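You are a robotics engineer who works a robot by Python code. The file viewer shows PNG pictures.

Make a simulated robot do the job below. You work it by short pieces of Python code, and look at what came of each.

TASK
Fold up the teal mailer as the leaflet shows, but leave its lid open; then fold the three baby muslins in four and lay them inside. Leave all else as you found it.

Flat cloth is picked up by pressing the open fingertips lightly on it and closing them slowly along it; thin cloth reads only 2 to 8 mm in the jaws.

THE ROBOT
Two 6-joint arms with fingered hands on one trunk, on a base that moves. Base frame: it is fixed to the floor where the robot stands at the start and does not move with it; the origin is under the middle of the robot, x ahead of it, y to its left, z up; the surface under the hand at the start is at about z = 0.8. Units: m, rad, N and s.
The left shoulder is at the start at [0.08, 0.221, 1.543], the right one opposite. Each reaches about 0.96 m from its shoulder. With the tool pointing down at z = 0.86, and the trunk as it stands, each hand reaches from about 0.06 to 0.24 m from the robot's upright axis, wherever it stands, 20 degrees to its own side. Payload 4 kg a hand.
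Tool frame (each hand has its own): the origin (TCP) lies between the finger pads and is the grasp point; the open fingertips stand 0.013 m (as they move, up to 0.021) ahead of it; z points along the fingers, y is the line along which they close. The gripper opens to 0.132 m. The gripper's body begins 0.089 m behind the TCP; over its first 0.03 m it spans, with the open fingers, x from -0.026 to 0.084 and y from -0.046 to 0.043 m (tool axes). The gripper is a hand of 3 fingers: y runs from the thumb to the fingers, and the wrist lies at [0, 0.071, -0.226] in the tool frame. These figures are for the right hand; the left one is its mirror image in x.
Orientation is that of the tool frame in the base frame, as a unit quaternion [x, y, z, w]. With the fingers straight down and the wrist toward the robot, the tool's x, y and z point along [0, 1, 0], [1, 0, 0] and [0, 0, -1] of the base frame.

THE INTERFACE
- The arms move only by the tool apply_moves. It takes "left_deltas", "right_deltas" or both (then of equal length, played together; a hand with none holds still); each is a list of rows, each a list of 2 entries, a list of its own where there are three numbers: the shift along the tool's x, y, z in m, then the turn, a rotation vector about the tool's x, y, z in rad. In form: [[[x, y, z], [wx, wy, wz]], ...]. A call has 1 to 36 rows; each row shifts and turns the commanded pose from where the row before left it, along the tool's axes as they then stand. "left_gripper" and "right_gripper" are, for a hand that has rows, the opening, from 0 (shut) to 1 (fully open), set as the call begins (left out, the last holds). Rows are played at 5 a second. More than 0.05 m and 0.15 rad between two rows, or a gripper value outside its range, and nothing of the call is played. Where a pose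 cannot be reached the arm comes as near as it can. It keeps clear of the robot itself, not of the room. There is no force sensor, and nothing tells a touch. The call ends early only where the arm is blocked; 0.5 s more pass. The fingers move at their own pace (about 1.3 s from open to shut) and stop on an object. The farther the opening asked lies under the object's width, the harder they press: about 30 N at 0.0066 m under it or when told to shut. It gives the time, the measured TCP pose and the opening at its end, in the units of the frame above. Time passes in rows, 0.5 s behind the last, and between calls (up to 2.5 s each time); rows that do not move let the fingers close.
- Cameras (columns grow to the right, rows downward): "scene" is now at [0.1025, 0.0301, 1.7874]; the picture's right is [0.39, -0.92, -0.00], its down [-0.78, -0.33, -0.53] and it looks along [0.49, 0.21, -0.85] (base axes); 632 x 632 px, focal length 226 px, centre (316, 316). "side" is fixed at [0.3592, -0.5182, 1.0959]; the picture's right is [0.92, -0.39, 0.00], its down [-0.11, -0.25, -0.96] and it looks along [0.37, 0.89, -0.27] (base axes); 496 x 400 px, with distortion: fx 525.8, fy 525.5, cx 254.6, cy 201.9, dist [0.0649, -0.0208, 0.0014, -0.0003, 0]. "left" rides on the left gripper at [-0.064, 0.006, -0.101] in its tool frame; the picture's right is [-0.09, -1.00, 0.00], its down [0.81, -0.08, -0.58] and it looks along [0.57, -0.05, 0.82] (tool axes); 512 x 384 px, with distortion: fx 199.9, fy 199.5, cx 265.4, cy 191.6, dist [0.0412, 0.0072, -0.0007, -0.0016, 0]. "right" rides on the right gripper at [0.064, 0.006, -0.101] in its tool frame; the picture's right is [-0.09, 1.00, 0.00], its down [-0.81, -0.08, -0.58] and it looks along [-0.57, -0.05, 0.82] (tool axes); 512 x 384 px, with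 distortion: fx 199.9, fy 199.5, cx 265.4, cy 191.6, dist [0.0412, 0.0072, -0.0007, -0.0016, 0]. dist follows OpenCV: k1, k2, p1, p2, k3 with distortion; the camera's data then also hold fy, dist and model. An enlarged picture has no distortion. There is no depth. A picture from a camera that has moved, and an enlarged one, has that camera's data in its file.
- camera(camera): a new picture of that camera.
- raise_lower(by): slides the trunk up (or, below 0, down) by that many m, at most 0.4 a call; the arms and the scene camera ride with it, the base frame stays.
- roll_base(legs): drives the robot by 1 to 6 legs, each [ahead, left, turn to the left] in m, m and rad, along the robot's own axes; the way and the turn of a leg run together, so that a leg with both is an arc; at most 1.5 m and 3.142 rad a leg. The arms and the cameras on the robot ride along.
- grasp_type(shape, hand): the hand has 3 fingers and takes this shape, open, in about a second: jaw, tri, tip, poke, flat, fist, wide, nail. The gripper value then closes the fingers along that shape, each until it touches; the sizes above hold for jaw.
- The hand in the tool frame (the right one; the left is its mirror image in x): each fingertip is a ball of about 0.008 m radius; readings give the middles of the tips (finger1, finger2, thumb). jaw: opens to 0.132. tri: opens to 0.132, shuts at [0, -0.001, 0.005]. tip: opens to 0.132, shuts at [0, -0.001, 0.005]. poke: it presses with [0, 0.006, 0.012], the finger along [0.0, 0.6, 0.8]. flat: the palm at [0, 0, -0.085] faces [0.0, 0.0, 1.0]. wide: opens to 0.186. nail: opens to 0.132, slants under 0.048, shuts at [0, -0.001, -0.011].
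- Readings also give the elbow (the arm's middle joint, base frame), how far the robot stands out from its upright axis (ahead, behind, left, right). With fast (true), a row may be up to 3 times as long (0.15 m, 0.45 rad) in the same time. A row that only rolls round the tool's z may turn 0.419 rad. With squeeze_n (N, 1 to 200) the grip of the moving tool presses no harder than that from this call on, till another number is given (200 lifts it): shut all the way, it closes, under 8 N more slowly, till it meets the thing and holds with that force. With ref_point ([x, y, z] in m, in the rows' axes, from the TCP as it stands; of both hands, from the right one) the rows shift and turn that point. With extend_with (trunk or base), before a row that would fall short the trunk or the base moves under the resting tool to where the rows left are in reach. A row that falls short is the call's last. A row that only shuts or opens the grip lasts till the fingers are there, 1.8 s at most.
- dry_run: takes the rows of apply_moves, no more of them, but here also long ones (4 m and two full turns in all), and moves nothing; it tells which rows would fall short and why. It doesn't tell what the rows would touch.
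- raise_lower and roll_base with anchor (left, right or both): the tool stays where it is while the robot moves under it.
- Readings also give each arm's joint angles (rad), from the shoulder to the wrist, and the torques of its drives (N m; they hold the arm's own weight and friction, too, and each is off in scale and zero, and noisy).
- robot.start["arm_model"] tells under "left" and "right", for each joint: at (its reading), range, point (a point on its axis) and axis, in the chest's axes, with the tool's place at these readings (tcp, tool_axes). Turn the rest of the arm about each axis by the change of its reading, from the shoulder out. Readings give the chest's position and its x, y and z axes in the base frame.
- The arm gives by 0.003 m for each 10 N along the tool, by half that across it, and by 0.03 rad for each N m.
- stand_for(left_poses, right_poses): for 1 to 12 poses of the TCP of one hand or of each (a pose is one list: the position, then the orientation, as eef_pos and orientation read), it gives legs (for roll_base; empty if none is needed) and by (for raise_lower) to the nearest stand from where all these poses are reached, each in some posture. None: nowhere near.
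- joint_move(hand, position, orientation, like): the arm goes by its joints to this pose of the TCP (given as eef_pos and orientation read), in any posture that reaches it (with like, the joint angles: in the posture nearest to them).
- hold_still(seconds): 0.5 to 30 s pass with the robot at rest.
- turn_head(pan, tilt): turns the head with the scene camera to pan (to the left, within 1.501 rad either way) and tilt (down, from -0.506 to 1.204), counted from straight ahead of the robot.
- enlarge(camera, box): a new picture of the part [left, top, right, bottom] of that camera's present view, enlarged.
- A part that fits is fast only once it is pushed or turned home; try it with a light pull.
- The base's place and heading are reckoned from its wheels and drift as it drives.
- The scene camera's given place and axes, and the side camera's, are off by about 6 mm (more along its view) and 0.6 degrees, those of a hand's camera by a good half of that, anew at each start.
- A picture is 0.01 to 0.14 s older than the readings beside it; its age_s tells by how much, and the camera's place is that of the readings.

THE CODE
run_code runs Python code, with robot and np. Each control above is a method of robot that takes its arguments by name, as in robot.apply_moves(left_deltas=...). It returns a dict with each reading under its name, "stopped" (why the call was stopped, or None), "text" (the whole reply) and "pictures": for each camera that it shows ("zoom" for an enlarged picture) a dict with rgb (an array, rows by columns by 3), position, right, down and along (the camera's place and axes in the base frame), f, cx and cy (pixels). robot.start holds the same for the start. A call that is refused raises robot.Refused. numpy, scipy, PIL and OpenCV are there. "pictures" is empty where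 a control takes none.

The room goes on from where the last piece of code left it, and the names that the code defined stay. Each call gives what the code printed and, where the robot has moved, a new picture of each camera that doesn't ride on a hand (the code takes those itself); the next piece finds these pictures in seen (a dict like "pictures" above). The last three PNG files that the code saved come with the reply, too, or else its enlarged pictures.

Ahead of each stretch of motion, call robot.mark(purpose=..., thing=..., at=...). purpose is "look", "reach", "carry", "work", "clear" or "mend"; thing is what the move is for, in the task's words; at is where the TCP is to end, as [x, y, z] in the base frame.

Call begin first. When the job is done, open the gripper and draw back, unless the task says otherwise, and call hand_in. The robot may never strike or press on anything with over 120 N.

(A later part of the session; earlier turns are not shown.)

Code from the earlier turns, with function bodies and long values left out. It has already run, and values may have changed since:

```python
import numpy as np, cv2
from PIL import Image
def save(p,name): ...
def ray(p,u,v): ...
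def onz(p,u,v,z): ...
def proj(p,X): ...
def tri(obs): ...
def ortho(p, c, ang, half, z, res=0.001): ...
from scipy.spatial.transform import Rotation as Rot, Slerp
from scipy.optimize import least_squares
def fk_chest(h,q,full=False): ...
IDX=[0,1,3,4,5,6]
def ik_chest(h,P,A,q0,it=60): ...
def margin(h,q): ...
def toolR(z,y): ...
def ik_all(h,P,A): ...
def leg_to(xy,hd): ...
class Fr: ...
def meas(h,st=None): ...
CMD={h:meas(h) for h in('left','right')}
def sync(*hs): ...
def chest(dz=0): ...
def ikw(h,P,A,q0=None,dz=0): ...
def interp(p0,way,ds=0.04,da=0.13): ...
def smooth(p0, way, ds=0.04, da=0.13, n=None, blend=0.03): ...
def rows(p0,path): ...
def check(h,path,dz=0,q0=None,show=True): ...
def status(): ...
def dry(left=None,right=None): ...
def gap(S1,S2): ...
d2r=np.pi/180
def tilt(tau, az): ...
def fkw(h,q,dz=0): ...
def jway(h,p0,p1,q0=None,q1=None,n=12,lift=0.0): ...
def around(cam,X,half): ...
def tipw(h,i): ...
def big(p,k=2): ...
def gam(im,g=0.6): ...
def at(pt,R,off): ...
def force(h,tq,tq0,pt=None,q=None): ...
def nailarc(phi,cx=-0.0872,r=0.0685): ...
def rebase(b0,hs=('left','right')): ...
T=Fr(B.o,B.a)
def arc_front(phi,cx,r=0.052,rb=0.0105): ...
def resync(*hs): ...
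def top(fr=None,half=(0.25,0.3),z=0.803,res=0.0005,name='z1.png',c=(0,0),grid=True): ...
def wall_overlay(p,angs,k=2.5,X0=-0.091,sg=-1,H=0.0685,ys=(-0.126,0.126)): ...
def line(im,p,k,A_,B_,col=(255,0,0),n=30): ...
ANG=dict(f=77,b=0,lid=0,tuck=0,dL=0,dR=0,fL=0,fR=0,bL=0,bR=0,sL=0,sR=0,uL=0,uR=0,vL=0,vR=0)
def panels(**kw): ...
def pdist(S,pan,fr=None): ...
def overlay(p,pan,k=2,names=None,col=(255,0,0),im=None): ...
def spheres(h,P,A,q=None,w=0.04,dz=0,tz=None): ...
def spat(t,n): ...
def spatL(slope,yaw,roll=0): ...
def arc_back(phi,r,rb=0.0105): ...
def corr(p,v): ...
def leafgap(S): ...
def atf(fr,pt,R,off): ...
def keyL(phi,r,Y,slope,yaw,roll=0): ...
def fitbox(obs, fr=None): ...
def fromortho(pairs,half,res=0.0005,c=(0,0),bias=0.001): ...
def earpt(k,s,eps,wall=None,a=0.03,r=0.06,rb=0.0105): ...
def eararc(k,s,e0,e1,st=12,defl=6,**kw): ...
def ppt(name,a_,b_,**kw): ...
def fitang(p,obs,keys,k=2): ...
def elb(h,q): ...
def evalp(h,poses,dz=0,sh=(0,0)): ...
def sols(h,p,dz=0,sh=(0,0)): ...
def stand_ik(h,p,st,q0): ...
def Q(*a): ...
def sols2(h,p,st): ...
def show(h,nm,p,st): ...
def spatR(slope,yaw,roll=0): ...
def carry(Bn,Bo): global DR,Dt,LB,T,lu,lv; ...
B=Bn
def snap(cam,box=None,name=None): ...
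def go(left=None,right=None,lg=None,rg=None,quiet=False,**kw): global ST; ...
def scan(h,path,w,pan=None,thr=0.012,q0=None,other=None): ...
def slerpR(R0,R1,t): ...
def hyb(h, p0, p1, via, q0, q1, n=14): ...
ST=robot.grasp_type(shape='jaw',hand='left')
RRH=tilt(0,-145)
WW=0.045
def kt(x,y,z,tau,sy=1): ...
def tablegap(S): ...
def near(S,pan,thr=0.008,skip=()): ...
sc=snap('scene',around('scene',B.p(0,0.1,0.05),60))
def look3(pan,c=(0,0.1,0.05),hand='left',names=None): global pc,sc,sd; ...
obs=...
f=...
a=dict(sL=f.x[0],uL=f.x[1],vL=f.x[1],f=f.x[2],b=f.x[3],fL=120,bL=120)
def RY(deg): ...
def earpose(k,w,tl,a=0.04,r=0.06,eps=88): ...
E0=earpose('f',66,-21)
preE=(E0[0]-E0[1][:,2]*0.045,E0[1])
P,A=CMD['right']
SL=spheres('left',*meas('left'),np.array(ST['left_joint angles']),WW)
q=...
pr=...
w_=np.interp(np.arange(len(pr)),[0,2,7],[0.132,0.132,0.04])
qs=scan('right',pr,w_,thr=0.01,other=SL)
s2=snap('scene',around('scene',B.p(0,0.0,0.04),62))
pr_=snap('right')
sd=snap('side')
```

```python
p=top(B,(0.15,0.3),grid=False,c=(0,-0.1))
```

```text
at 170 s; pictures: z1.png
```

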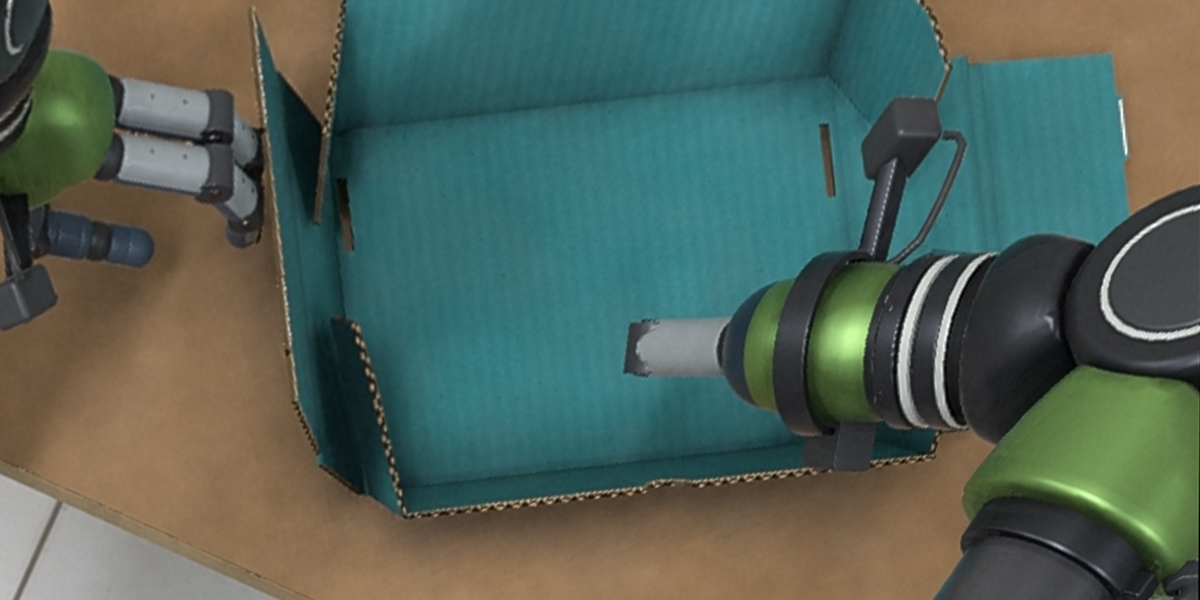

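```python
Bo=B
B=fromortho([((0.0485,0.121),(345.5,214.5)),((0.0485,-0.121),(827.5,160))],(0.15,0.3),c=(0,-0.1))
ANG.update(sL=55,uL=10,vL=10,fL=85,bL=82,f=66,b=57)
obs=[('vL',0.0655,0.087,(509,298)),('vL',0.0655,-0.087,(441,731)),('sL',0.0695,-0.092,(453,820)),('f',0.0685,0.126,(545,932)),('b',0.0675,0.126,(619,314)),('fL',0.048,0.085,(517,655)),('bL',0.003,0.085,(522,541))]
a=fitang(s2,obs,['sL','uL','f','b','fL','bL']); ANG.update(a)
obs=[('fR',0.048,0.085,(956,137)),('fR',0.003,0.085,(850,117))]
a=fitang(pr_,obs,['fR']); ANG.update(a)
s2=snap('scene',around('scene',B.p(0,0.0,0.04),70))
Image.fromarray(overlay(s2,panels(),2)).save('z1.png')
Image.fromarray(overlay(sd,panels(),2,im=gam(big(sd,2),0.6))).save('z2.png')
Image.fromarray(overlay(pr_,panels(),2,im=gam(big(pr_,2),0.6))).save('z3.png')
status()
```

```text
shift [ 0.0072 -0.0987] 0.1126 res 0.0003 T [-0.144 -0.102  0.   ] 30.1
{'sL': np.float64(59.8), 'uL': np.float64(2.3), 'f': np.float64(66.9), 'b': np.float64(54.5), 'fL': np.float64(72.9), 'bL': np.float64(74.3)} [-0.5 -6.   0.2  4.7 -0.2  0.1 -0.8 -9.9 -6.1  4.2 -0.1 12.4  0.5 -1.1]
{'fR': np.float64(71.2)} [  1.6 -15.6   0.3  -3.4]
left tcp [0.0173 0.2165 0.0756] off mm [0.2 0.6 0.5] rot [-0.003  0.001 -0.001] w 0.045
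   tips [[0.0029, 0.1931, 0.0934], [0.0267, 0.1904, 0.093], [0.0195, 0.2362, 0.0501]] tool [[-0.0117, 0.0302, 0.0051], [0.0122, 0.0299, 0.0054], [-0.0001, -0.032, 0.0039]]
   q [-0.433, 0.208, 0.0, 1.365, 0.084, -1.536, -1.166] tq [-1.25, 14.34, 0.01, 7.29, 0.26, 0.08, -0.13]
right tcp [-0.0789 -0.0189  0.1033] off mm [-0.4  0.8 -1.1] rot [0.002 0.003 0.001] w 0.0403
   tips [[-0.0692, -0.0485, 0.1035], [-0.0915, -0.046, 0.0944], [-0.074, 0.0102, 0.0994]] tool [[0.0122, 0.0283, 0.0044], [-0.012, 0.0284, 0.0049], [0.0001, -0.0294, 0.0043]]
   q [0.597, -0.199, 0.0, 1.904, 0.784, -1.785, 1.007] tq [0.07, 5.93, -1.57, 6.65, 0.64, 0.04, -0.16]
t 170.4 stopped None chest [-0.0313, -0.1704, 1.4821] [-0.0344, -0.1716, 0.799]
at 170 s; pictures: z1.png, z2.png, z3.png
```

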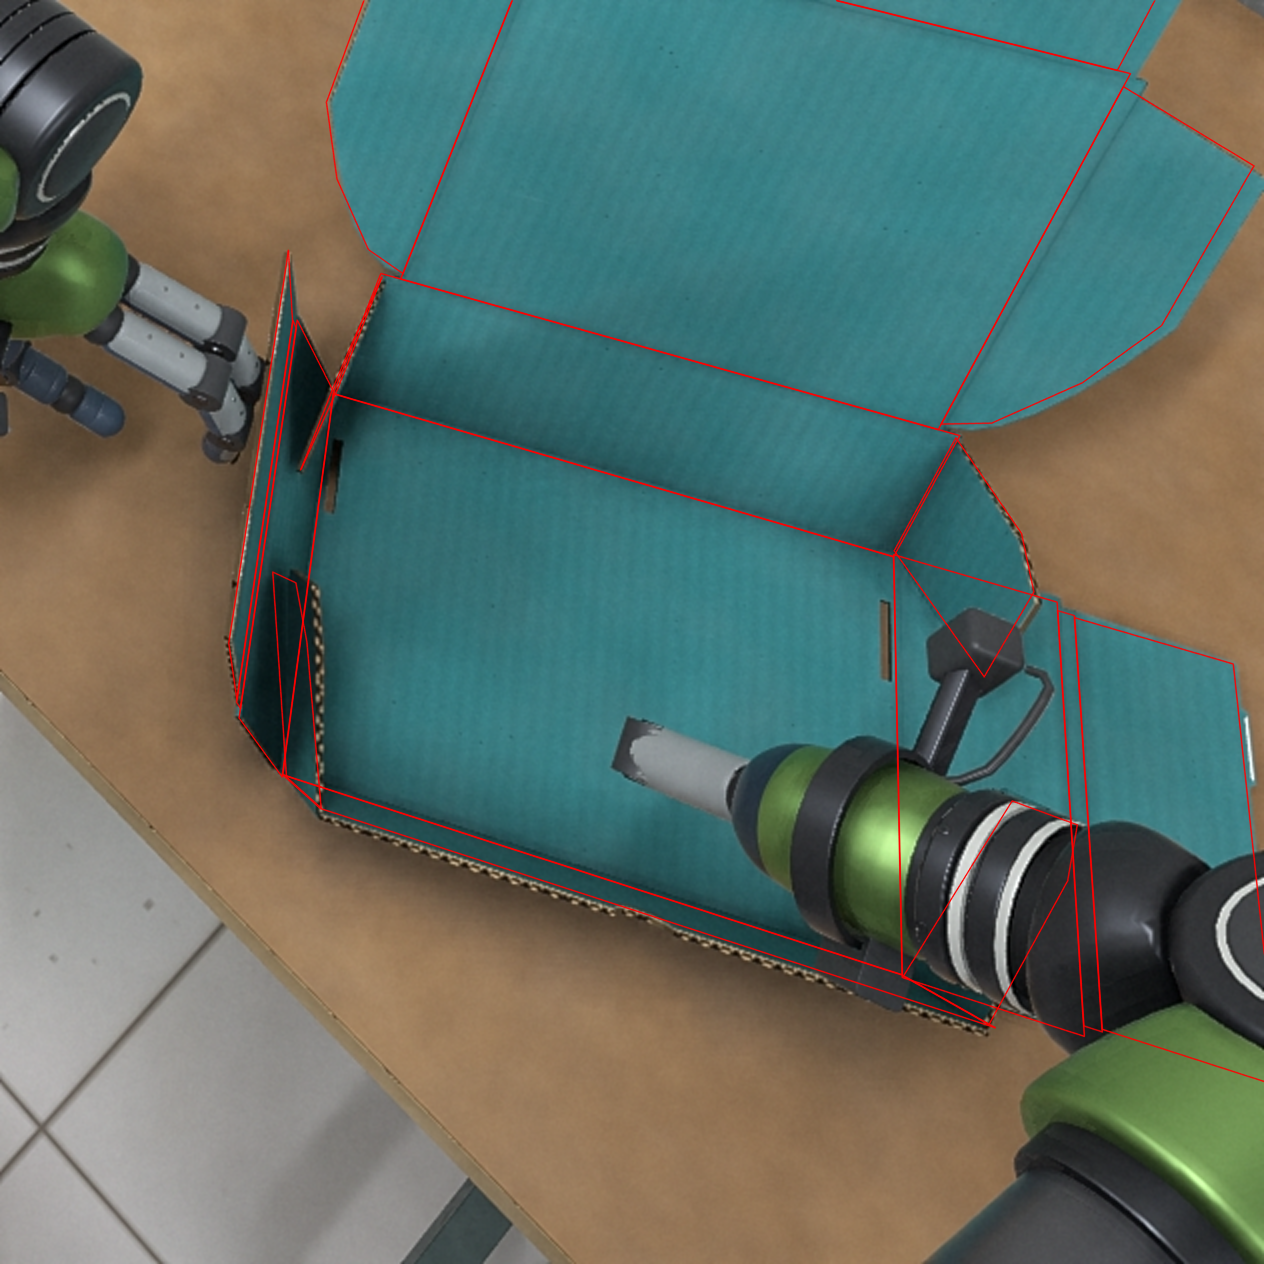

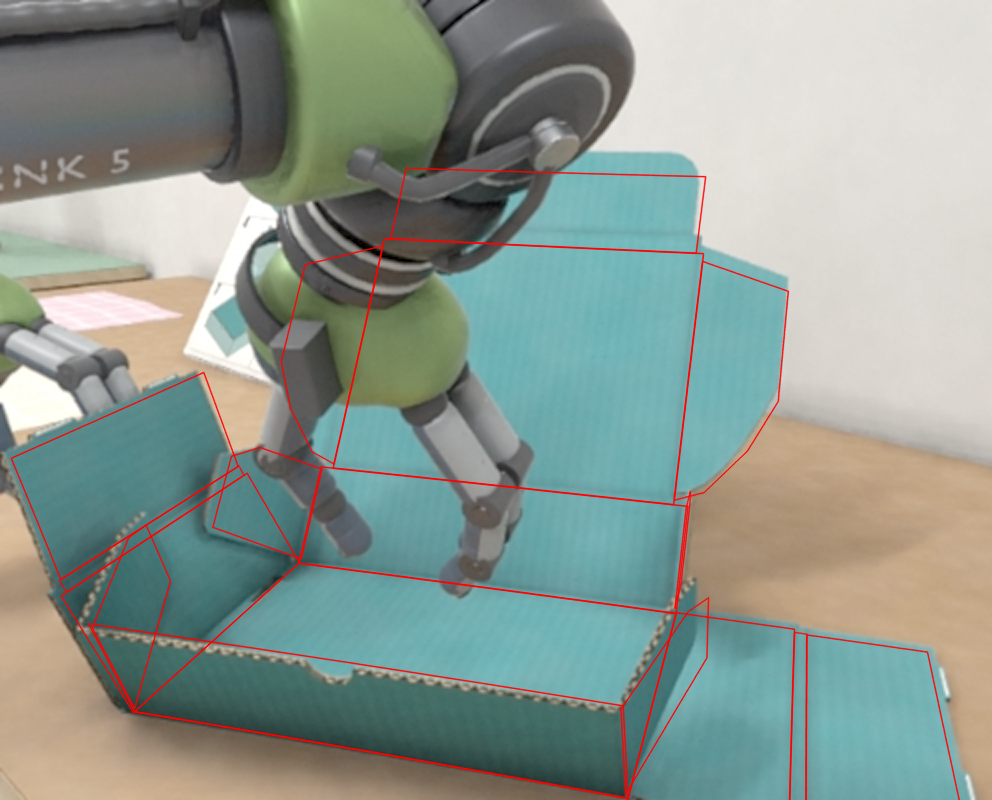

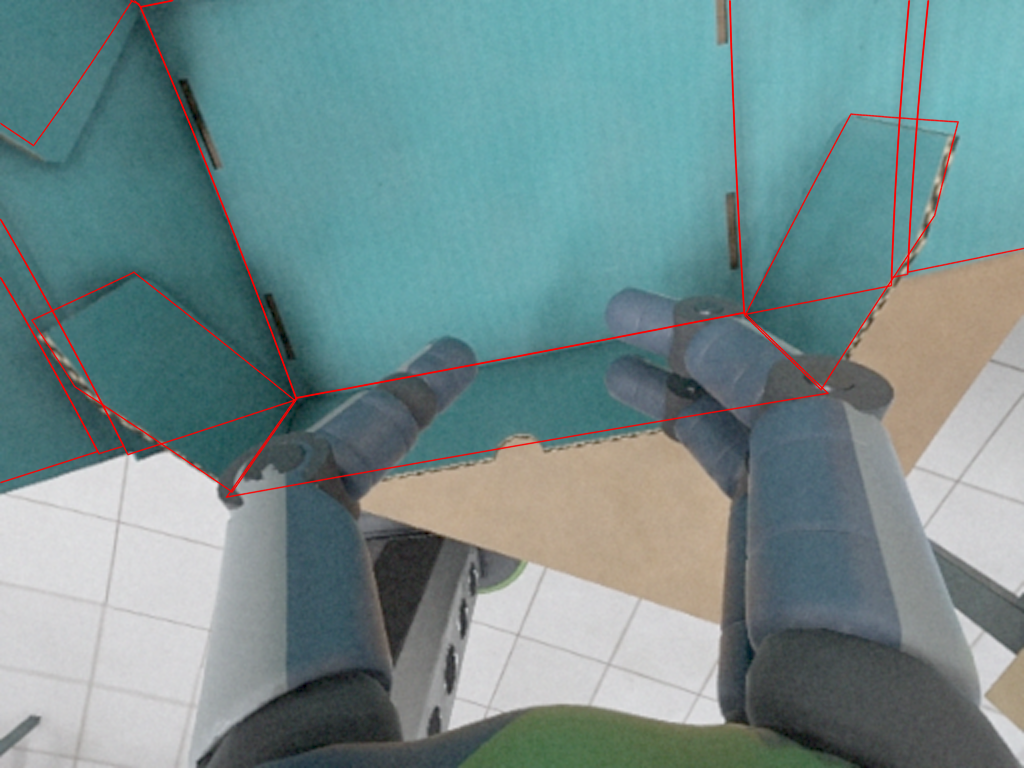

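```python
ANG.update(vL=2,f=65.5,b=56,fR=74,fL=80,bL=77)
Bc=B
def withB(F,fn):
    global B
    o=B; B=F
    try: return fn()
    finally: B=o
def earpose(k,w,tl,a=0.04,r=0.06,eps=90):
    # tool y across the ear, tilt tl about the wall's crease when the wall stands at w
    sg=1 if k=='b' else -1; lean=sg*(90-w)
    R0=RY(tl-lean)@tilt(0,-90); Rz=B.R@Rot.from_euler('z',sg*(90-eps)*d2r).as_matrix()@B.R.T
    return (B.p(earpt(k,'R',eps,w,a=a,r=r,rb=0)),RY(lean)@Rz@R0)
WW=0.049; TW=np.array([0,-(WW/2+0.0085),0.0045]); FW=np.array([0,WW/2+0.0085,0.005])
def marg(h,p,q0):
    q,e=ikw(h,*p,q0); return '%.2f%s/%.2f'%(margin(h,q),'!' if e>0.002 else '',np.hypot(*elb(h,q)[:2]))
qL=np.array(ST['left_joint angles']); qR=np.array(ST['right_joint angles'])
print('now f',marg('right',earpose('f',65.5,-30,eps=80),qR),marg('right',earpose('f',90,-6,eps=88),qR))
for x,y,a_ in((-0.17,-0.01,23),(-0.17,0.04,23),(-0.17,0.04,15),(-0.17,0.0,15),(-0.19,0.05,8),(-0.15,0.05,23),(-0.17,-0.04,26)):
    F=Fr(T.p(x,y,0),T.a+a_*d2r)
    print((x,y,a_),withB(F,lambda:['L',marg('left',kt(0,0.235,0.04,70),qL),marg('left',kt(0,0.1365,0.042,3),qL),'R f',marg('right',earpose('f',90,-6),qR),'b',marg('right',earpose('b',56,2),qR),marg('right',earpose('b',90,-32),qR)]))
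```

```text
now f 0.26/0.28 0.14/0.35
(-0.17, -0.01, 23) ['L', '0.61/0.29', '0.29/0.27', 'R f', '0.27/0.29', 'b', '0.27/0.38', '0.60/0.27']
(-0.17, 0.04, 23) ['L', '0.59/0.32', '0.29/0.28', 'R f', '0.35/0.28', 'b', '0.34/0.38', '0.70/0.26']
(-0.17, 0.04, 15) ['L', '0.61/0.38', '0.38/0.29', 'R f', '0.43/0.26', 'b', '0.37/0.36', '0.81/0.24']
(-0.17, 0.0, 15) ['L', '0.64/0.35', '0.38/0.28', 'R f', '0.37/0.26', 'b', '0.32/0.36', '0.73/0.24']
(-0.19, 0.05, 8) ['L', '0.19!/0.44', '0.41/0.28', 'R f', '0.54/0.23', 'b', '0.41/0.32', '0.92/0.22']
(-0.15, 0.05, 23) ['L', '0.63/0.34', '0.37/0.30', 'R f', '0.37/0.30', 'b', '0.38/0.40', '0.72/0.28']
(-0.17, -0.04, 26) ['L', '0.64/0.27', '0.28/0.27', 'R f', '0.20/0.30', 'b', '0.22/0.39', '0.51/0.28']
at 170 s; pictures: none, as the robot has not moved
```

```python
print(['L',marg('left',kt(0,0.235,0.04,70),qL),marg('left',kt(0,0.1365,0.06,45),qL),marg('left',kt(0,0.1365,0.042,3),qL),marg('left',kt(0,0.13,0.03,0),qL),'R f',marg('right',earpose('f',90,-10),qR),'b',marg('right',earpose('b',56,-2,eps=86),qR),marg('right',earpose('b',73,-19),qR),marg('right',earpose('b',90,-36),qR)])
for h,p in(('left',kt(0,0.1365,0.042,3)),('right',earpose('b',56,-2,eps=86)),('right',earpose('b',90,-36))):
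    print(ikw(h,*p,qL if h=='left' else qR)[0][IDX].round(2))
print(T.inv(B.p(0.087,-0.268,0)),T.inv(B.p(-0.087,-0.268,0)))
```

```text
['L', '0.76/0.25', '0.50/0.24', '0.00!/0.30', '0.00!/0.29', 'R f', '0.15/0.34', 'b', '0.19/0.44', '0.29/0.37', '0.41/0.33']
[-0.85  0.98  0.04 -0.35 -1.56 -0.53]
[ 0.51  0.58  0.8   0.6  -1.82  0.92]
[ 0.7   0.18  1.22  0.88 -1.6   0.48]
[ 0.0659 -0.2898  0.    ] [-0.0846 -0.3771  0.    ]
at 170 s; pictures: none, as the robot has not moved
```

```python
def mv(h,p,q0,dz=0):
    q,e=ikw(h,*p,q0,dz); return min(margin(h,q)-30*e,(np.hypot(*elb(h,q)[:2])-0.15)*8)
qL0=Q(0,0.1,1.4,0.5,-1.4,-1.5); qL1=Q(-0.6,0.5,0.9,-0.4,-1.7,-0.8); qR0=Q(0.3,0.3,1.1,0.4,-1.6,-1.8); qR1=Q(-0.2,0.3,1.2,-0.5,-1.6,-1.3)
def lidgap():
    pan=panels(b=56); V=np.concatenate([B.p(o+poly[:,:1]*u+poly[:,1:]*v) for k,(o,u,v,poly) in pan.items() if k in('tuck','dL','lid')])
    return leafgap(np.c_[V,np.zeros(len(V))])
def allm(dz=0):
    return [mv('left',kt(0,0.235,0.04,70),qL0,dz),mv('left',kt(0,0.1365,0.042,3),qL1,dz),mv('right',earpose('b',56,-2),qR,dz),mv('right',earpose('b',90,-36),qR,dz),
      mv('right',kt(0,0.275,0.02,62,-1),qR0,dz),mv('right',kt(0,0.135,0.09,80,-1),qR0,dz),mv('right',kt(0,0.1365,0.042,3,-1),qR1,dz),lidgap()]
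for x in(-0.2,-0.16):
  for y in(0.02,0.08,0.14):
    for a_ in(0,8,16,24):
        F=Fr(T.p(x,y,0),T.a+a_*d2r); print((x,y,a_),np.round(withB(F,allm),2))
```

```text
(-0.2, 0.02, 0) [-0.39  0.46  0.47  0.39  0.4   0.32  0.14  0.17]
(-0.2, 0.02, 8) [0.45 0.37 0.41 0.44 0.43 0.28 0.23 0.19]
(-0.2, 0.02, 16) [0.56 0.28 0.35 0.55 0.49 0.26 0.31 0.2 ]
(-0.2, 0.02, 24) [0.56 0.19 0.3  0.69 0.26 0.27 0.4  0.22]
(-0.2, 0.08, 0) [-1.03  0.5   0.56  0.53  0.44  0.42  0.09  0.17]
(-0.2, 0.08, 8) [-0.12  0.41  0.5   0.54  0.45  0.36  0.17  0.18]
(-0.2, 0.08, 16) [0.58 0.31 0.44 0.61 0.49 0.33 0.26 0.2 ]
(-0.2, 0.08, 24) [0.53 0.23 0.39 0.73 0.54 0.32 0.35 0.21]
(-0.2, 0.14, 0) [-1.78  0.56  0.66  0.63  0.49  0.53  0.06  0.16]
(-0.2, 0.14, 8) [-1.35  0.46  0.59  0.63  0.48  0.45  0.14  0.18]
(-0.2, 0.14, 16) [0.09 0.37 0.53 0.68 0.51 0.41 0.23 0.19]
(-0.2, 0.14, 24) [0.55 0.28 0.48 0.78 0.61 0.39 0.32 0.17]
(-0.16, 0.02, 0) [-1.17  0.3   0.49  0.5   0.45  0.35  0.18  0.14]
(-0.16, 0.02, 8) [-0.    0.44  0.43  0.61  0.5   0.32  0.27  0.16]
(-0.16, 0.02, 16) [0.66 0.41 0.38 0.76 0.47 0.32 0.36 0.17]
(-0.16, 0.02, 24) [ 0.61  0.31  0.34  0.69 -0.5   0.37  0.45  0.19]
(-0.16, 0.08, 0) [-1.8   0.5   0.58  0.59  0.47  0.44  0.14  0.13]
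(-0.16, 0.08, 8) [-0.59  0.52  0.52  0.66  0.5   0.39  0.22  0.14]
(-0.16, 0.08, 16) [0.21 0.42 0.47 0.78 0.59 0.38 0.31 0.16]
(-0.16, 0.08, 24) [ 0.6   0.32  0.43  0.81 -0.22  0.41  0.4   0.18]
(-0.16, 0.14, 0) [-2.53  0.55  0.67  0.67  0.51  0.54  0.12  0.13]
(-0.16, 0.14, 8) [-1.33  0.57  0.61  0.72  0.52  0.48  0.21  0.14]
(-0.16, 0.14, 16) [-0.15  0.46  0.56  0.83  0.59  0.45  0.29  0.16]
(-0.16, 0.14, 24) [ 0.6   0.37  0.53  0.93 -0.04  0.47  0.39  0.14]
at 170 s; pictures: none, as the robot has not moved
```

```python
Bt=Fr(T.p(-0.175,0.04,0),T.a+18*d2r)
E0=earpose('f',65.5,-31,eps=79); preE=(E0[0]-E0[1][:,2]*0.05,E0[1])
pr=smooth(CMD['right'],[(preE[0]+[0,0,0.004],preE[1]),E0],ds=0.028,da=0.14,blend=0.015)
LPRE=withB(Bt,lambda:kt(0,0.28,0.045,70))
pl=smooth(CMD['left'],[(CMD['left'][0]+B.R@[0,0.04,0.0],slerpR(CMD['left'][1],LPRE[1],0.2)),LPRE],ds=0.035,da=0.14,blend=0.015)
scan('right',pr,0.04,thr=0.008); scan('left',pl,WW,thr=0.008)
dry(left=pl,right=pr)
robot.mark(purpose='mend',thing='front right ear of the mailer, to pull the front wall upright and draw the box back',at=E0[0].tolist())
go(left=pl,right=pr,lg=WW/0.132)
s2=snap('scene',around('scene',B.p(0,0.0,0.04),70)); pr_=snap('right'); sd=snap('side')
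Image.fromarray(overlay(s2,panels(),2)).save('z1.png')
Image.fromarray(overlay(sd,panels(),2,im=gam(big(sd,2),0.6))).save('z2.png')
Image.fromarray(overlay(pr_,panels(),2,names=['fR','bR','base','f'],im=gam(big(pr_,2),0.6))).save('z3.png')
```

```text
right rows 7 err 0.0000 margin 0.15 jump 0.10 q end [ 0.86  0.02  1.49  0.89 -1.74  0.67]
left rows 8 err 0.0000 margin 0.49 jump 0.16 q end [ 0.16  0.45  0.8   0.51 -1.44 -1.97]
every row is in reach
left fingertips at the last pose, as now bent (base frame): [[0.272, 0.29, 0.905], [0.291, 0.305, 0.905], [0.268, 0.315, 0.847]]
right fingertips at the last pose, as now bent (base frame): [[0.623, -0.165, 0.861], [0.607, -0.178, 0.849], [0.577, -0.129, 0.86]]
left tcp [0.0999 0.406  0.0788] off mm [-1.4  1.   1.3] rot [0.002 0.004 0.002] w 0.048
   tips [[0.0855, 0.3929, 0.1072], [0.1089, 0.388, 0.1066], [0.1015, 0.4129, 0.047]] tool [[-0.0115, 0.032, 0.0051], [0.0124, 0.0315, 0.0052], [0.0003, -0.0323, 0.0042]]
   q [0.159, 0.424, 0.0, 0.864, 0.503, -1.461, -1.95] tq [-1.13, 16.15, 0.15, 6.23, 0.59, -0.38, -0.12]
right tcp [-0.0549 -0.1346  0.0619] off mm [-0.9  1.9 -0.4] rot [ 0.002  0.001 -0.003] w 0.0403
   tips [[-0.0474, -0.1648, 0.062], [-0.0675, -0.1602, 0.0493], [-0.0474, -0.1059, 0.0606]] tool [[0.0122, 0.0283, 0.0044], [-0.012, 0.0284, 0.0049], [0.0001, -0.0294, 0.0043]]
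   q [0.867, 0.014, 0.0, 1.501, 0.895, -1.745, 0.674] tq [-0.35, 9.66, -1.32, 6.76, 0.78, -0.19, -0.14]
t 173.2 stopped None chest [-0.0311, -0.1697, 1.4821] [-0.0344, -0.1716, 0.799]
at 173 s; pictures: scene, side, z1.png, z2.png, z3.png
```

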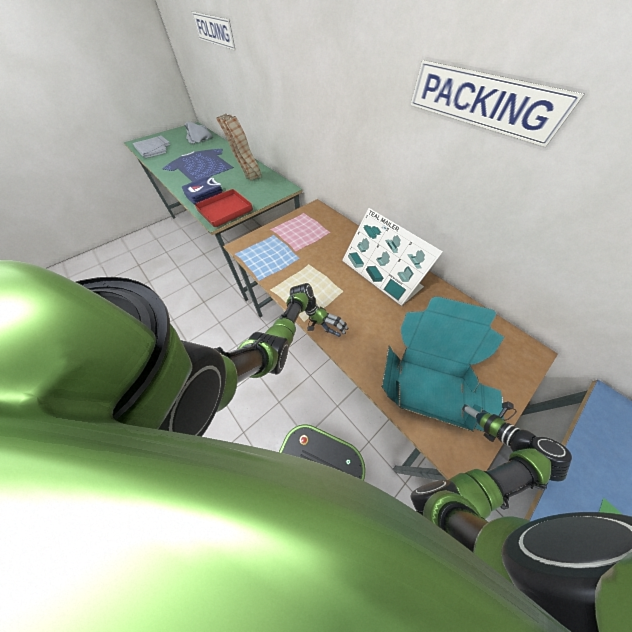

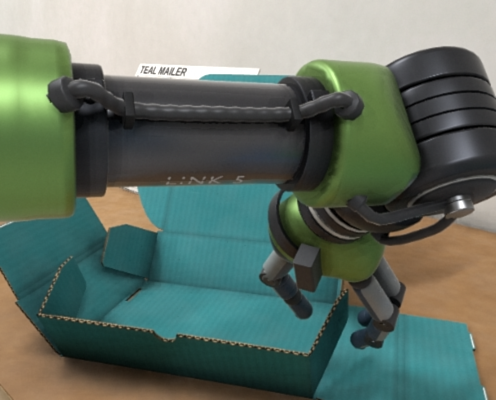

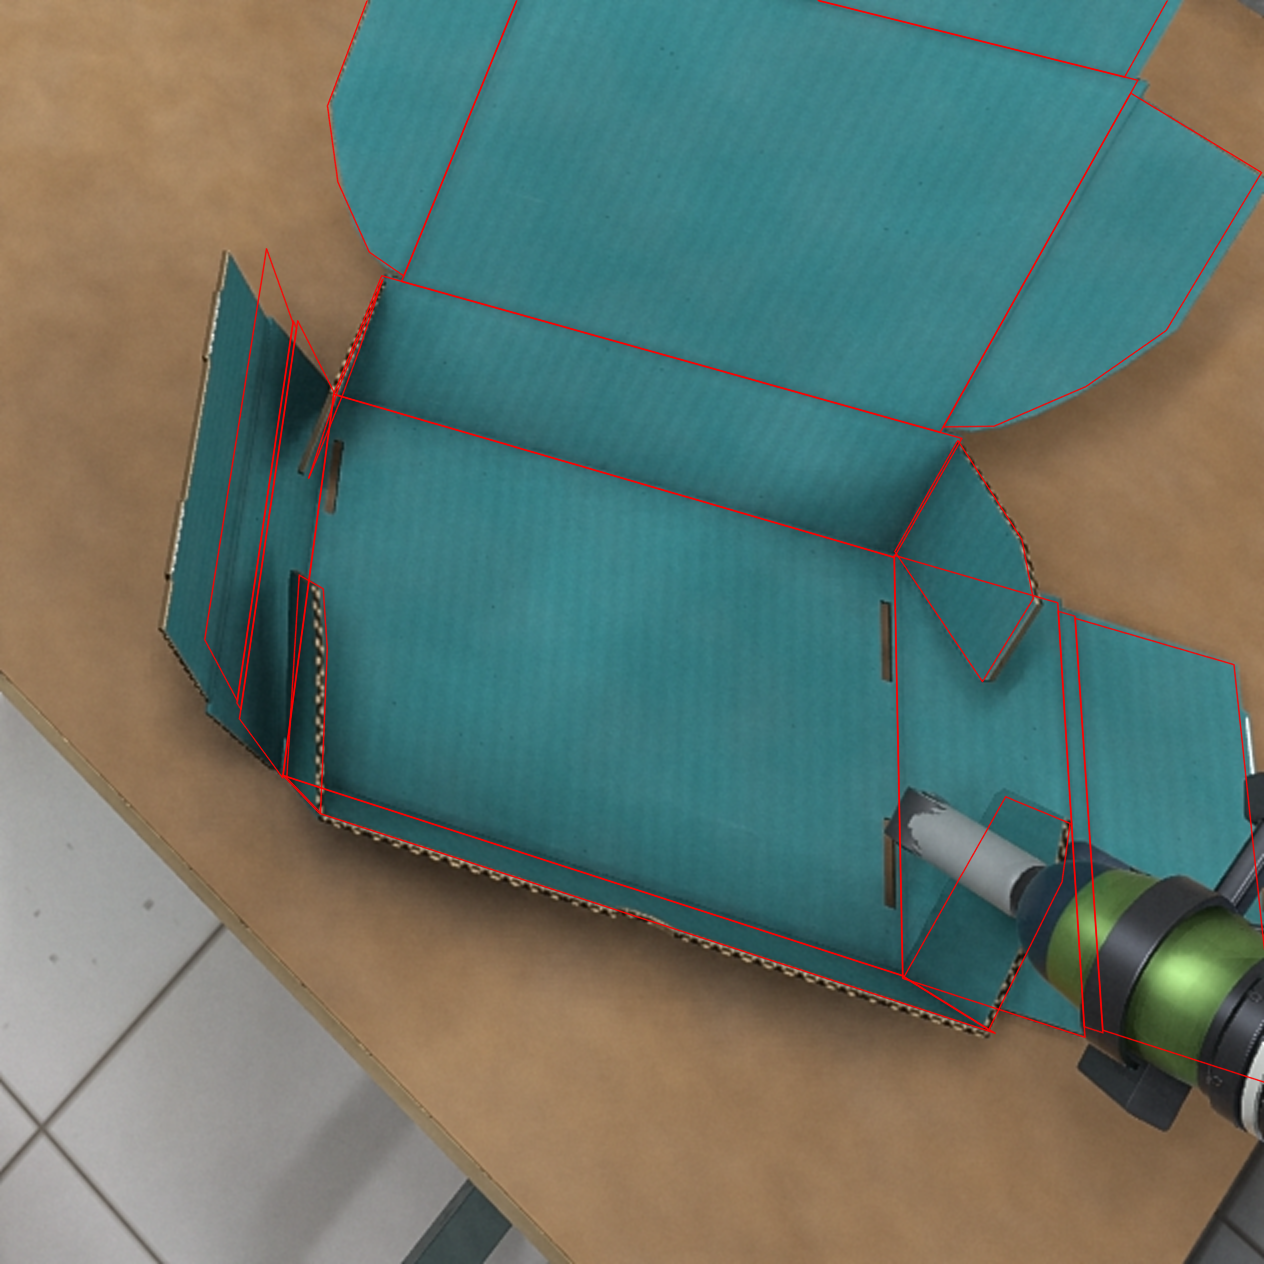

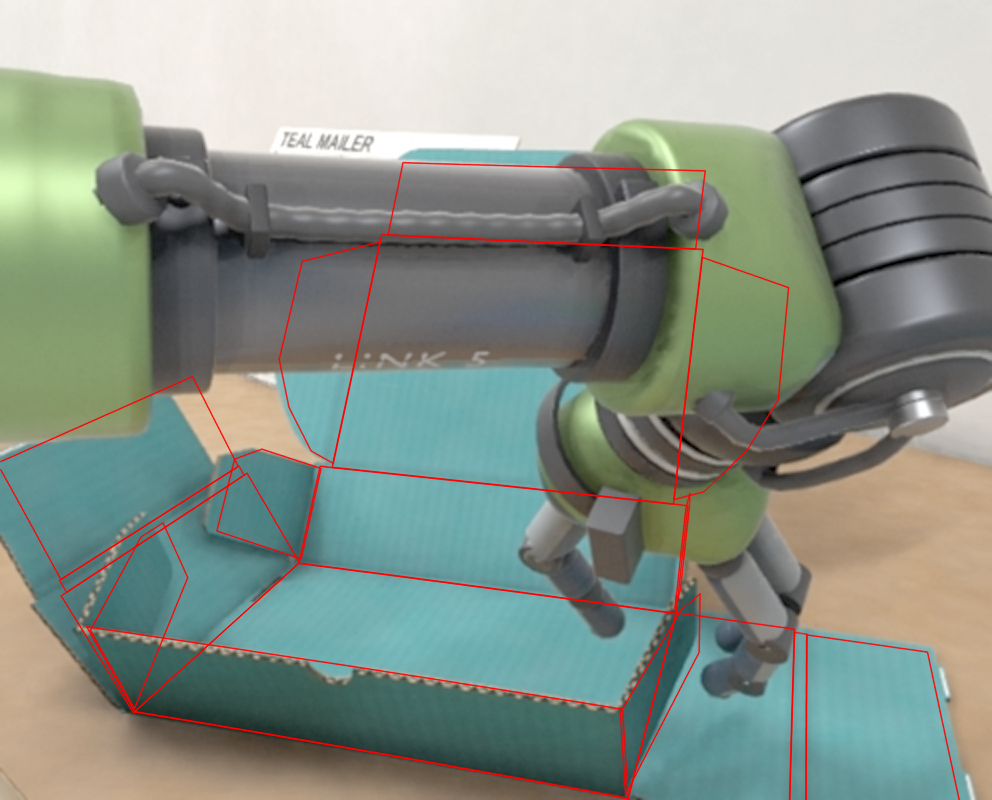

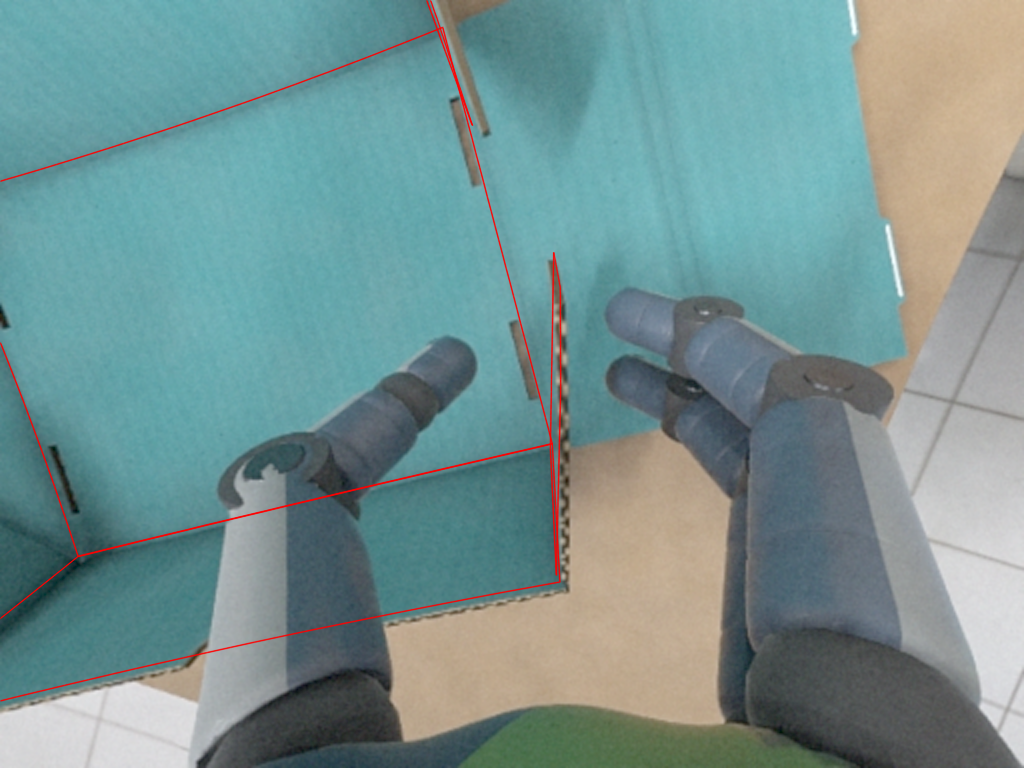

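```python
def blendF(F0,F1,t): return Fr(F0.o*(1-t)+F1.o*t,F0.a*(1-t)+F1.a*t)
def low(p,d): return (p[0]-[0,0,d],p[1])
way=[low(earpose('f',w,w-96.5,eps=e),d) for w,e,d in((72,81,0.0005),(79,83,0.001),(86,85,0.0015),(91,86,0.002))]
p1=smooth(CMD['right'],way,ds=0.02,da=0.11,blend=0.004)
way=[withB(blendF(Bc,Bt,t),lambda:low(earpose('f',91,-5.5,eps=86+4*t),0.002)) for t in(0.25,0.5,0.75,1)]
p2=smooth(p1[-1],way,ds=0.022,da=0.11,blend=0.01)
check('right',p1+p2); dry(right=p1+p2)
robot.mark(purpose='mend',thing='front wall of the mailer: pull it upright and draw the box back',at=p2[-1][0].tolist())
go(right=[CMD['right']],rg=0.0,quiet=True); print(ST['right_grip_width'],ST['t'])
go(right=p1+p2)
B=Bt
p=top(B,(0.15,0.3),grid=False); sd=snap('side'); ANG.update(f=90,fR=90,sL=48,uL=1,vL=1)
Image.fromarray(overlay(sd,panels(),2,im=gam(big(sd,2),0.6))).save('z2.png')
```

```text
right rows 14 err 0.0000 margin 0.16 jump 0.07 q end [ 0.32  0.03  1.51  0.7  -1.61  1.35]
every row is in reach
right fingertips at the last pose, as now bent (base frame): [[0.525, -0.034, 0.834], [0.507, -0.049, 0.832], [0.48, 0.003, 0.834]]
0.0022 175.5
left tcp [0.0999 0.4062 0.0786] off mm [-1.4  1.2  1.1] rot [0.002 0.004 0.005] w 0.048
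   tips [[0.0855, 0.3931, 0.107], [0.1089, 0.3883, 0.1064], [0.1015, 0.4131, 0.0468]] tool [[-0.0115, 0.032, 0.0051], [0.0124, 0.0315, 0.0052], [0.0003, -0.0323, 0.0042]]
   q [0.159, 0.422, 0.0, 0.864, 0.504, -1.463, -1.95] tq [-0.75, 17.19, 0.16, 5.96, 0.51, -0.3, -0.21]
right tcp [-0.0131  0.024   0.0386] off mm [-1.3  1.7  0.2] rot [0.003 0.001 0.003] w 0.0019
   tips [[-0.0016, 0.0167, 0.0354], [-0.0259, 0.0206, 0.0336], [-0.0112, 0.0315, 0.0376]] tool [[0.0124, 0.0048, 0.0044], [-0.0122, 0.006, 0.0039], [0.0002, -0.0077, 0.001]]
   q [0.325, 0.021, 0.0, 1.532, 0.705, -1.614, 1.344] tq [-1.06, 9.72, -1.75, 6.77, 0.72, 0.04, -0.04]
t 178.8 stopped None chest [-0.0312, -0.169, 1.4821] [-0.0344, -0.1716, 0.799]
at 179 s; pictures: scene, side, z1.png, z2.png
```

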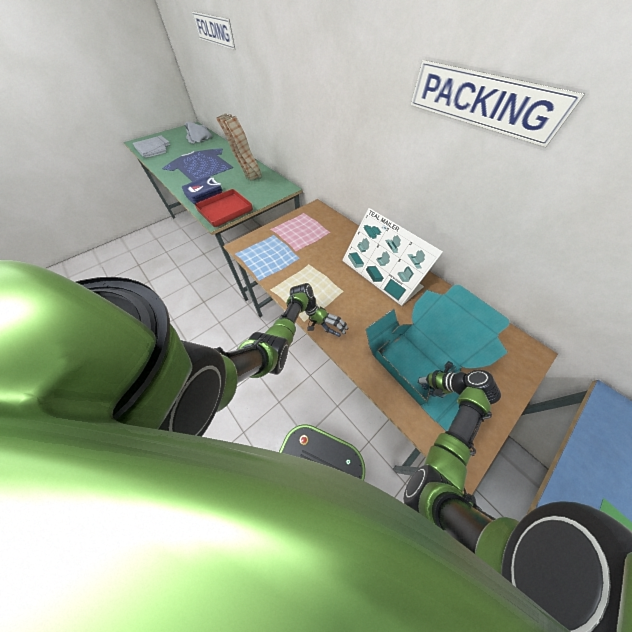

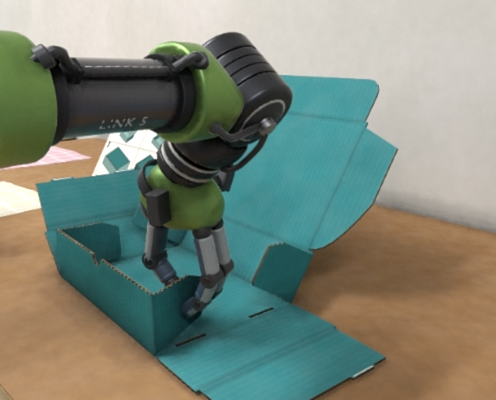

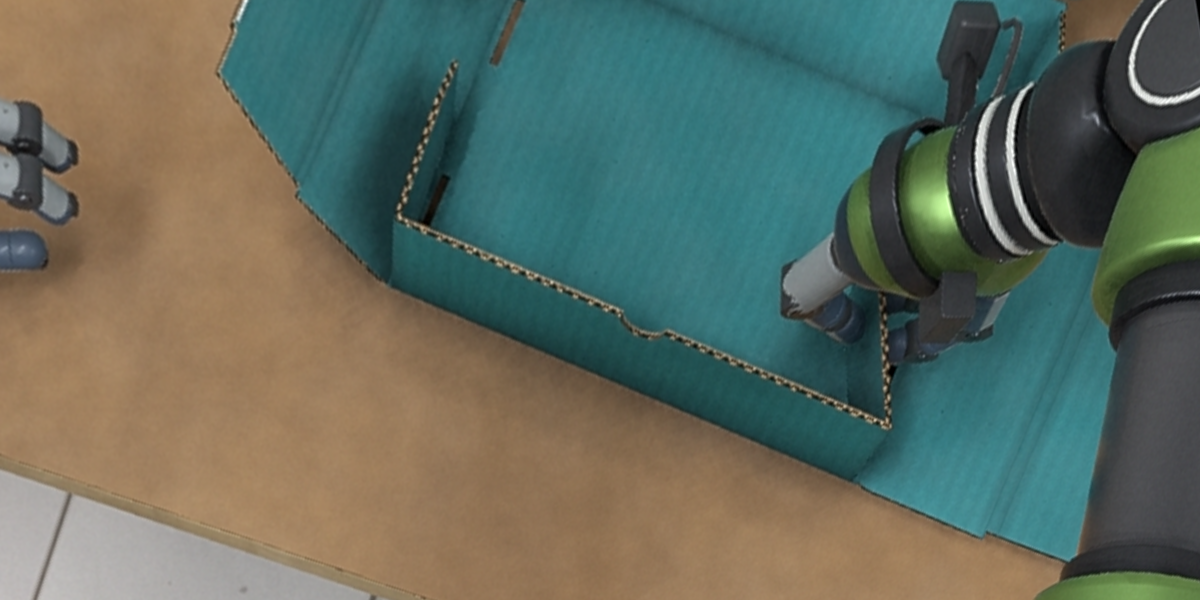

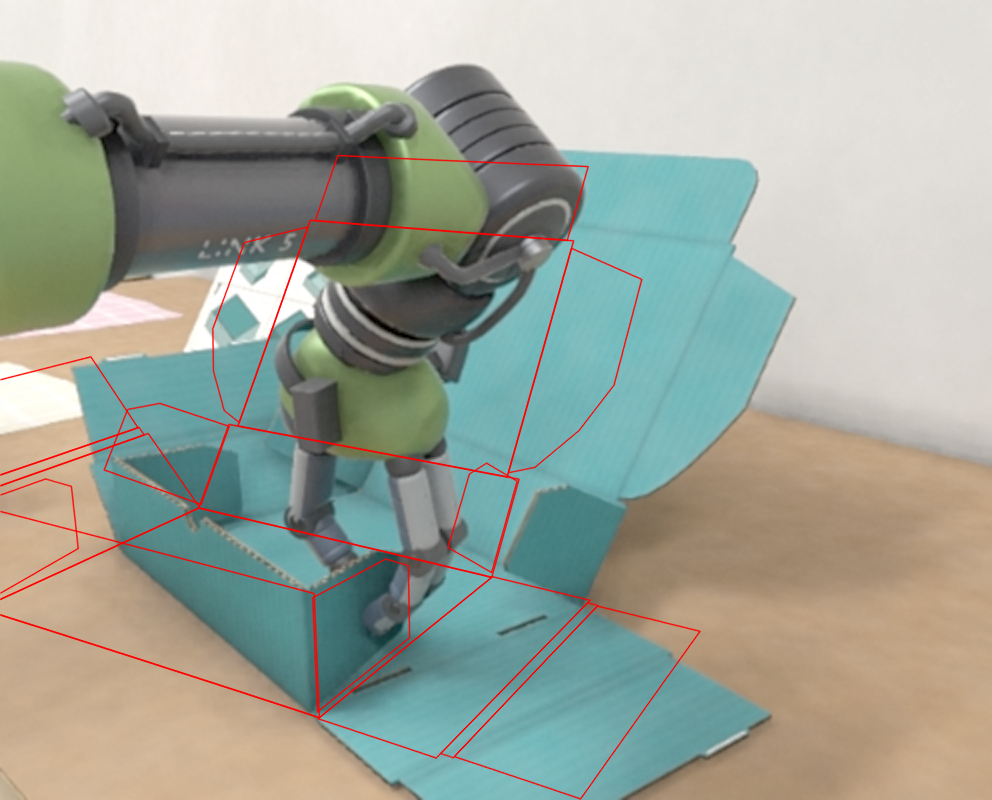

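```python
B=fromortho([((-0.0925,0.126),(390,286)),((-0.0925,-0.126),(853,479))],(0.15,0.3))
p=top(B,(0.15,0.3),grid=False); status()
```

```text
shift [ 0.0431 -0.0463] -0.3949 res 0.0006 T [-0.12   0.009  0.   ] -4.6
left tcp [-0.1645  0.2783  0.0786] off mm [-1.9  0.2  1.1] rot [-0.001  0.004  0.005] w 0.048
   tips [[-0.1689, 0.2593, 0.107], [-0.1469, 0.2687, 0.1064], [-0.1671, 0.2849, 0.0468]] tool [[-0.0115, 0.032, 0.0051], [0.0124, 0.0315, 0.0052], [0.0003, -0.0323, 0.0042]]
   q [0.159, 0.422, 0.0, 0.864, 0.504, -1.463, -1.95] tq [-0.75, 17.19, 0.16, 5.96, 0.51, -0.3, -0.21]
right tcp [-0.0396 -0.1002  0.0386] off mm [-2.1  0.7  0.2] rot [0.002 0.003 0.003] w 0.0019
   tips [[-0.026, -0.0996, 0.0354], [-0.0481, -0.1102, 0.0336], [-0.0423, -0.0929, 0.0376]] tool [[0.0124, 0.0048, 0.0044], [-0.0122, 0.006, 0.0039], [0.0002, -0.0077, 0.001]]
   q [0.325, 0.021, 0.0, 1.532, 0.705, -1.614, 1.344] tq [-1.06, 9.72, -1.75, 6.77, 0.72, 0.04, -0.04]
t 178.8 stopped None chest [-0.0312, -0.169, 1.4821] [-0.0344, -0.1716, 0.799]
at 179 s; pictures: z1.png
```

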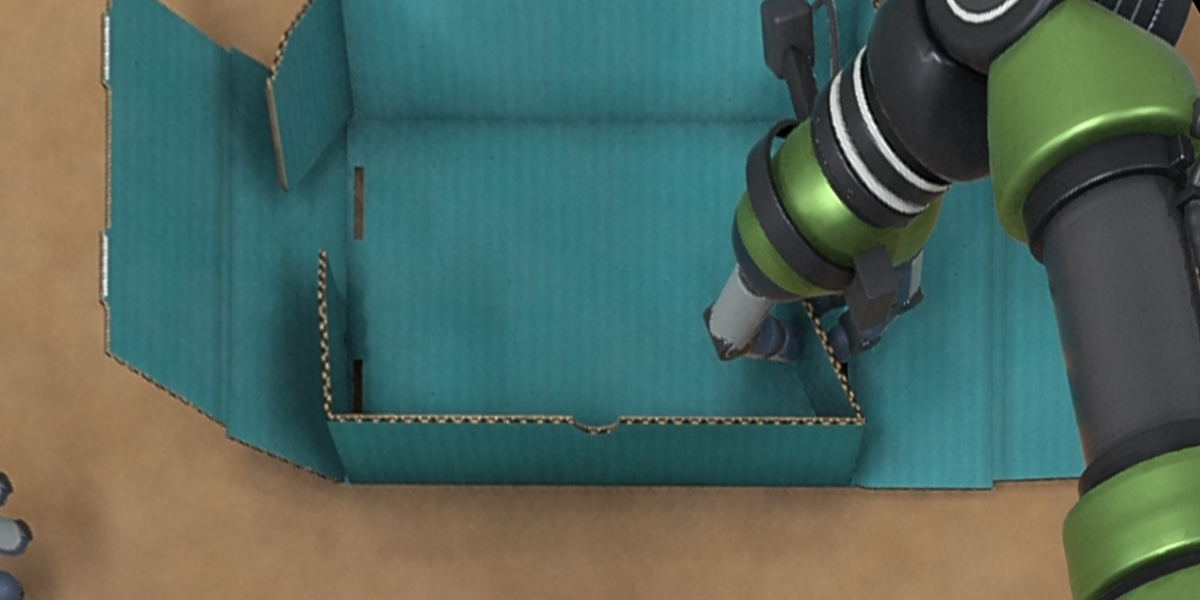

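```python
b0=np.array(ST['robot x, y, heading']); rel=Bt.inv(np.r_[b0[:2],0.8]); print(rel,(b0[2]-Bt.a)/d2r)
g=B.p(rel[0]+0.005,rel[1]+0.005,0); goal=(g[0],g[1],b0[2]-Bt.a+B.a); print(T.inv(g),(goal[2]-T.a)/d2r)
lg_=leg_to(goal[:2],goal[2]); print(lg_)
ANG.update(f=90,fR=113,fL=89,b=56,bL=75,bR=84)
def legpose(b,l,t):
    th=l[2]*t; m=b[2]+th/2; k=np.sinc(th/2/np.pi)*t
    return np.array([b[0]+k*(l[0]*np.cos(m)-l[1]*np.sin(m)),b[1]+k*(l[0]*np.sin(m)+l[1]*np.cos(m)),b[2]+th])
def ride(p,b0,b1):
    Rz=Rot.from_euler('z',b1[2]-b0[2]).as_matrix(); return (np.r_[b1[:2],0]+Rz@(p[0]-np.r_[b0[:2],0]),Rz@p[1])
qR=np.array(ST['right_joint angles'])
for t in np.linspace(0,1,7):
    b1=legpose(b0,lg_,t); p=ride(meas('left'),b0,b1); S=spheres('left',*p,None,WW)
    q,e=ikw('right',*ride(meas('right'),b1,b0),qR); qR=q
    print(round(t,2),B.inv(p[0]).round(3),near(S,panels(),0.05),'leaf %.3f'%leafgap(S),'R m %.2f el %.2f'%(margin('right',q),np.hypot(*elb('right',q)[:2])))
```

```text
[-0.5426  0.0911  0.    ] 7.0113797221570815
[-0.6478  0.1484  0.    ] 2.3827284255406753
[0.11502275814768427, 0.16825459854086314, -0.39494447041164027]
0.0 [-0.165  0.278  0.079]  table:29(#5) leaf 0.356 R m 0.40 el 0.27
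0.17 [-0.137  0.283  0.079]  table:29(#5) leaf 0.330 R m 0.36 el 0.27
0.33 [-0.109  0.286  0.079] vL:45(#10) table:29(#5) leaf 0.304 R m 0.32 el 0.27
0.5 [-0.081  0.287  0.079] vL:40(#20) table:29(#5) leaf 0.274 R m 0.29 el 0.27
0.67 [-0.052  0.286  0.079] vL:39(#20) table:29(#5) leaf 0.243 R m 0.25 el 0.27
0.83 [-0.024  0.283  0.079] vL:37(#20) table:29(#5) leaf 0.212 R m 0.22 el 0.27
1.0 [0.003 0.279 0.079] vL:34(#20) table:29(#5) leaf 0.182 R m 0.18 el 0.28
at 179 s; pictures: none, as the robot has not moved
```

```python
robot.mark(purpose='reach',thing='left side wall of the mailer',at=ride(meas('left'),b0,np.array(goal))[0].tolist())
ST=robot.roll_base(legs=[lg_],anchor='right'); print(ST['stopped'],ST['text'][-200:]); resync(); status()
p=top(B,(0.15,0.3),grid=False); sd=snap('side')
Image.fromarray(overlay(sd,panels(),2,im=gam(big(sd,2),0.6))).save('z2.png')
```

```text
None stands out: [0.63, 0.29, 0.36, 0.39]
chest position: [-0.0327, 0.0342, 1.4821]
chest axes: [[0.9125, 0.4092, -0.0028], [-0.4092, 0.9125, -0.0002], [0.0024, 0.0013, 1.0]]
head pan, tilt: [0.403, 1.004]
left tcp [-0.001   0.2893  0.0784] off mm [-1.  -0.1  1. ] rot [0. 0. 0.] w 0.048
   tips [[-0.0121, 0.2733, 0.1068], [0.0118, 0.2738, 0.1062], [-0.001, 0.2964, 0.0466]] tool [[-0.0115, 0.032, 0.0051], [0.0124, 0.0315, 0.0052], [0.0003, -0.0323, 0.0042]]
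   q [0.159, 0.422, 0.0, 0.866, 0.504, -1.463, -1.95] tq [-0.36, 17.09, 0.04, 5.91, 0.54, -0.24, -0.22]
right tcp [-0.0379 -0.0911  0.0385] off mm [-1.  -0.1  1. ] rot [0. 0. 0.] w 0.0019
   tips [[-0.0243, -0.0904, 0.0352], [-0.0463, -0.1013, 0.0335], [-0.0407, -0.0839, 0.0375]] tool [[0.0124, 0.0048, 0.0044], [-0.0122, 0.006, 0.0039], [0.0002, -0.0077, 0.001]]
   q [0.278, 0.061, 0.0, 1.487, 0.653, -1.831, 1.07] tq [-0.12, 11.34, -1.3, 6.39, 0.64, -0.23, -0.17]
t 183.4 stopped None chest [-0.0327, 0.0342, 1.4821] [-0.0387, 0.0295, 0.423]
at 183 s; pictures: scene, side, z1.png, z2.png
```

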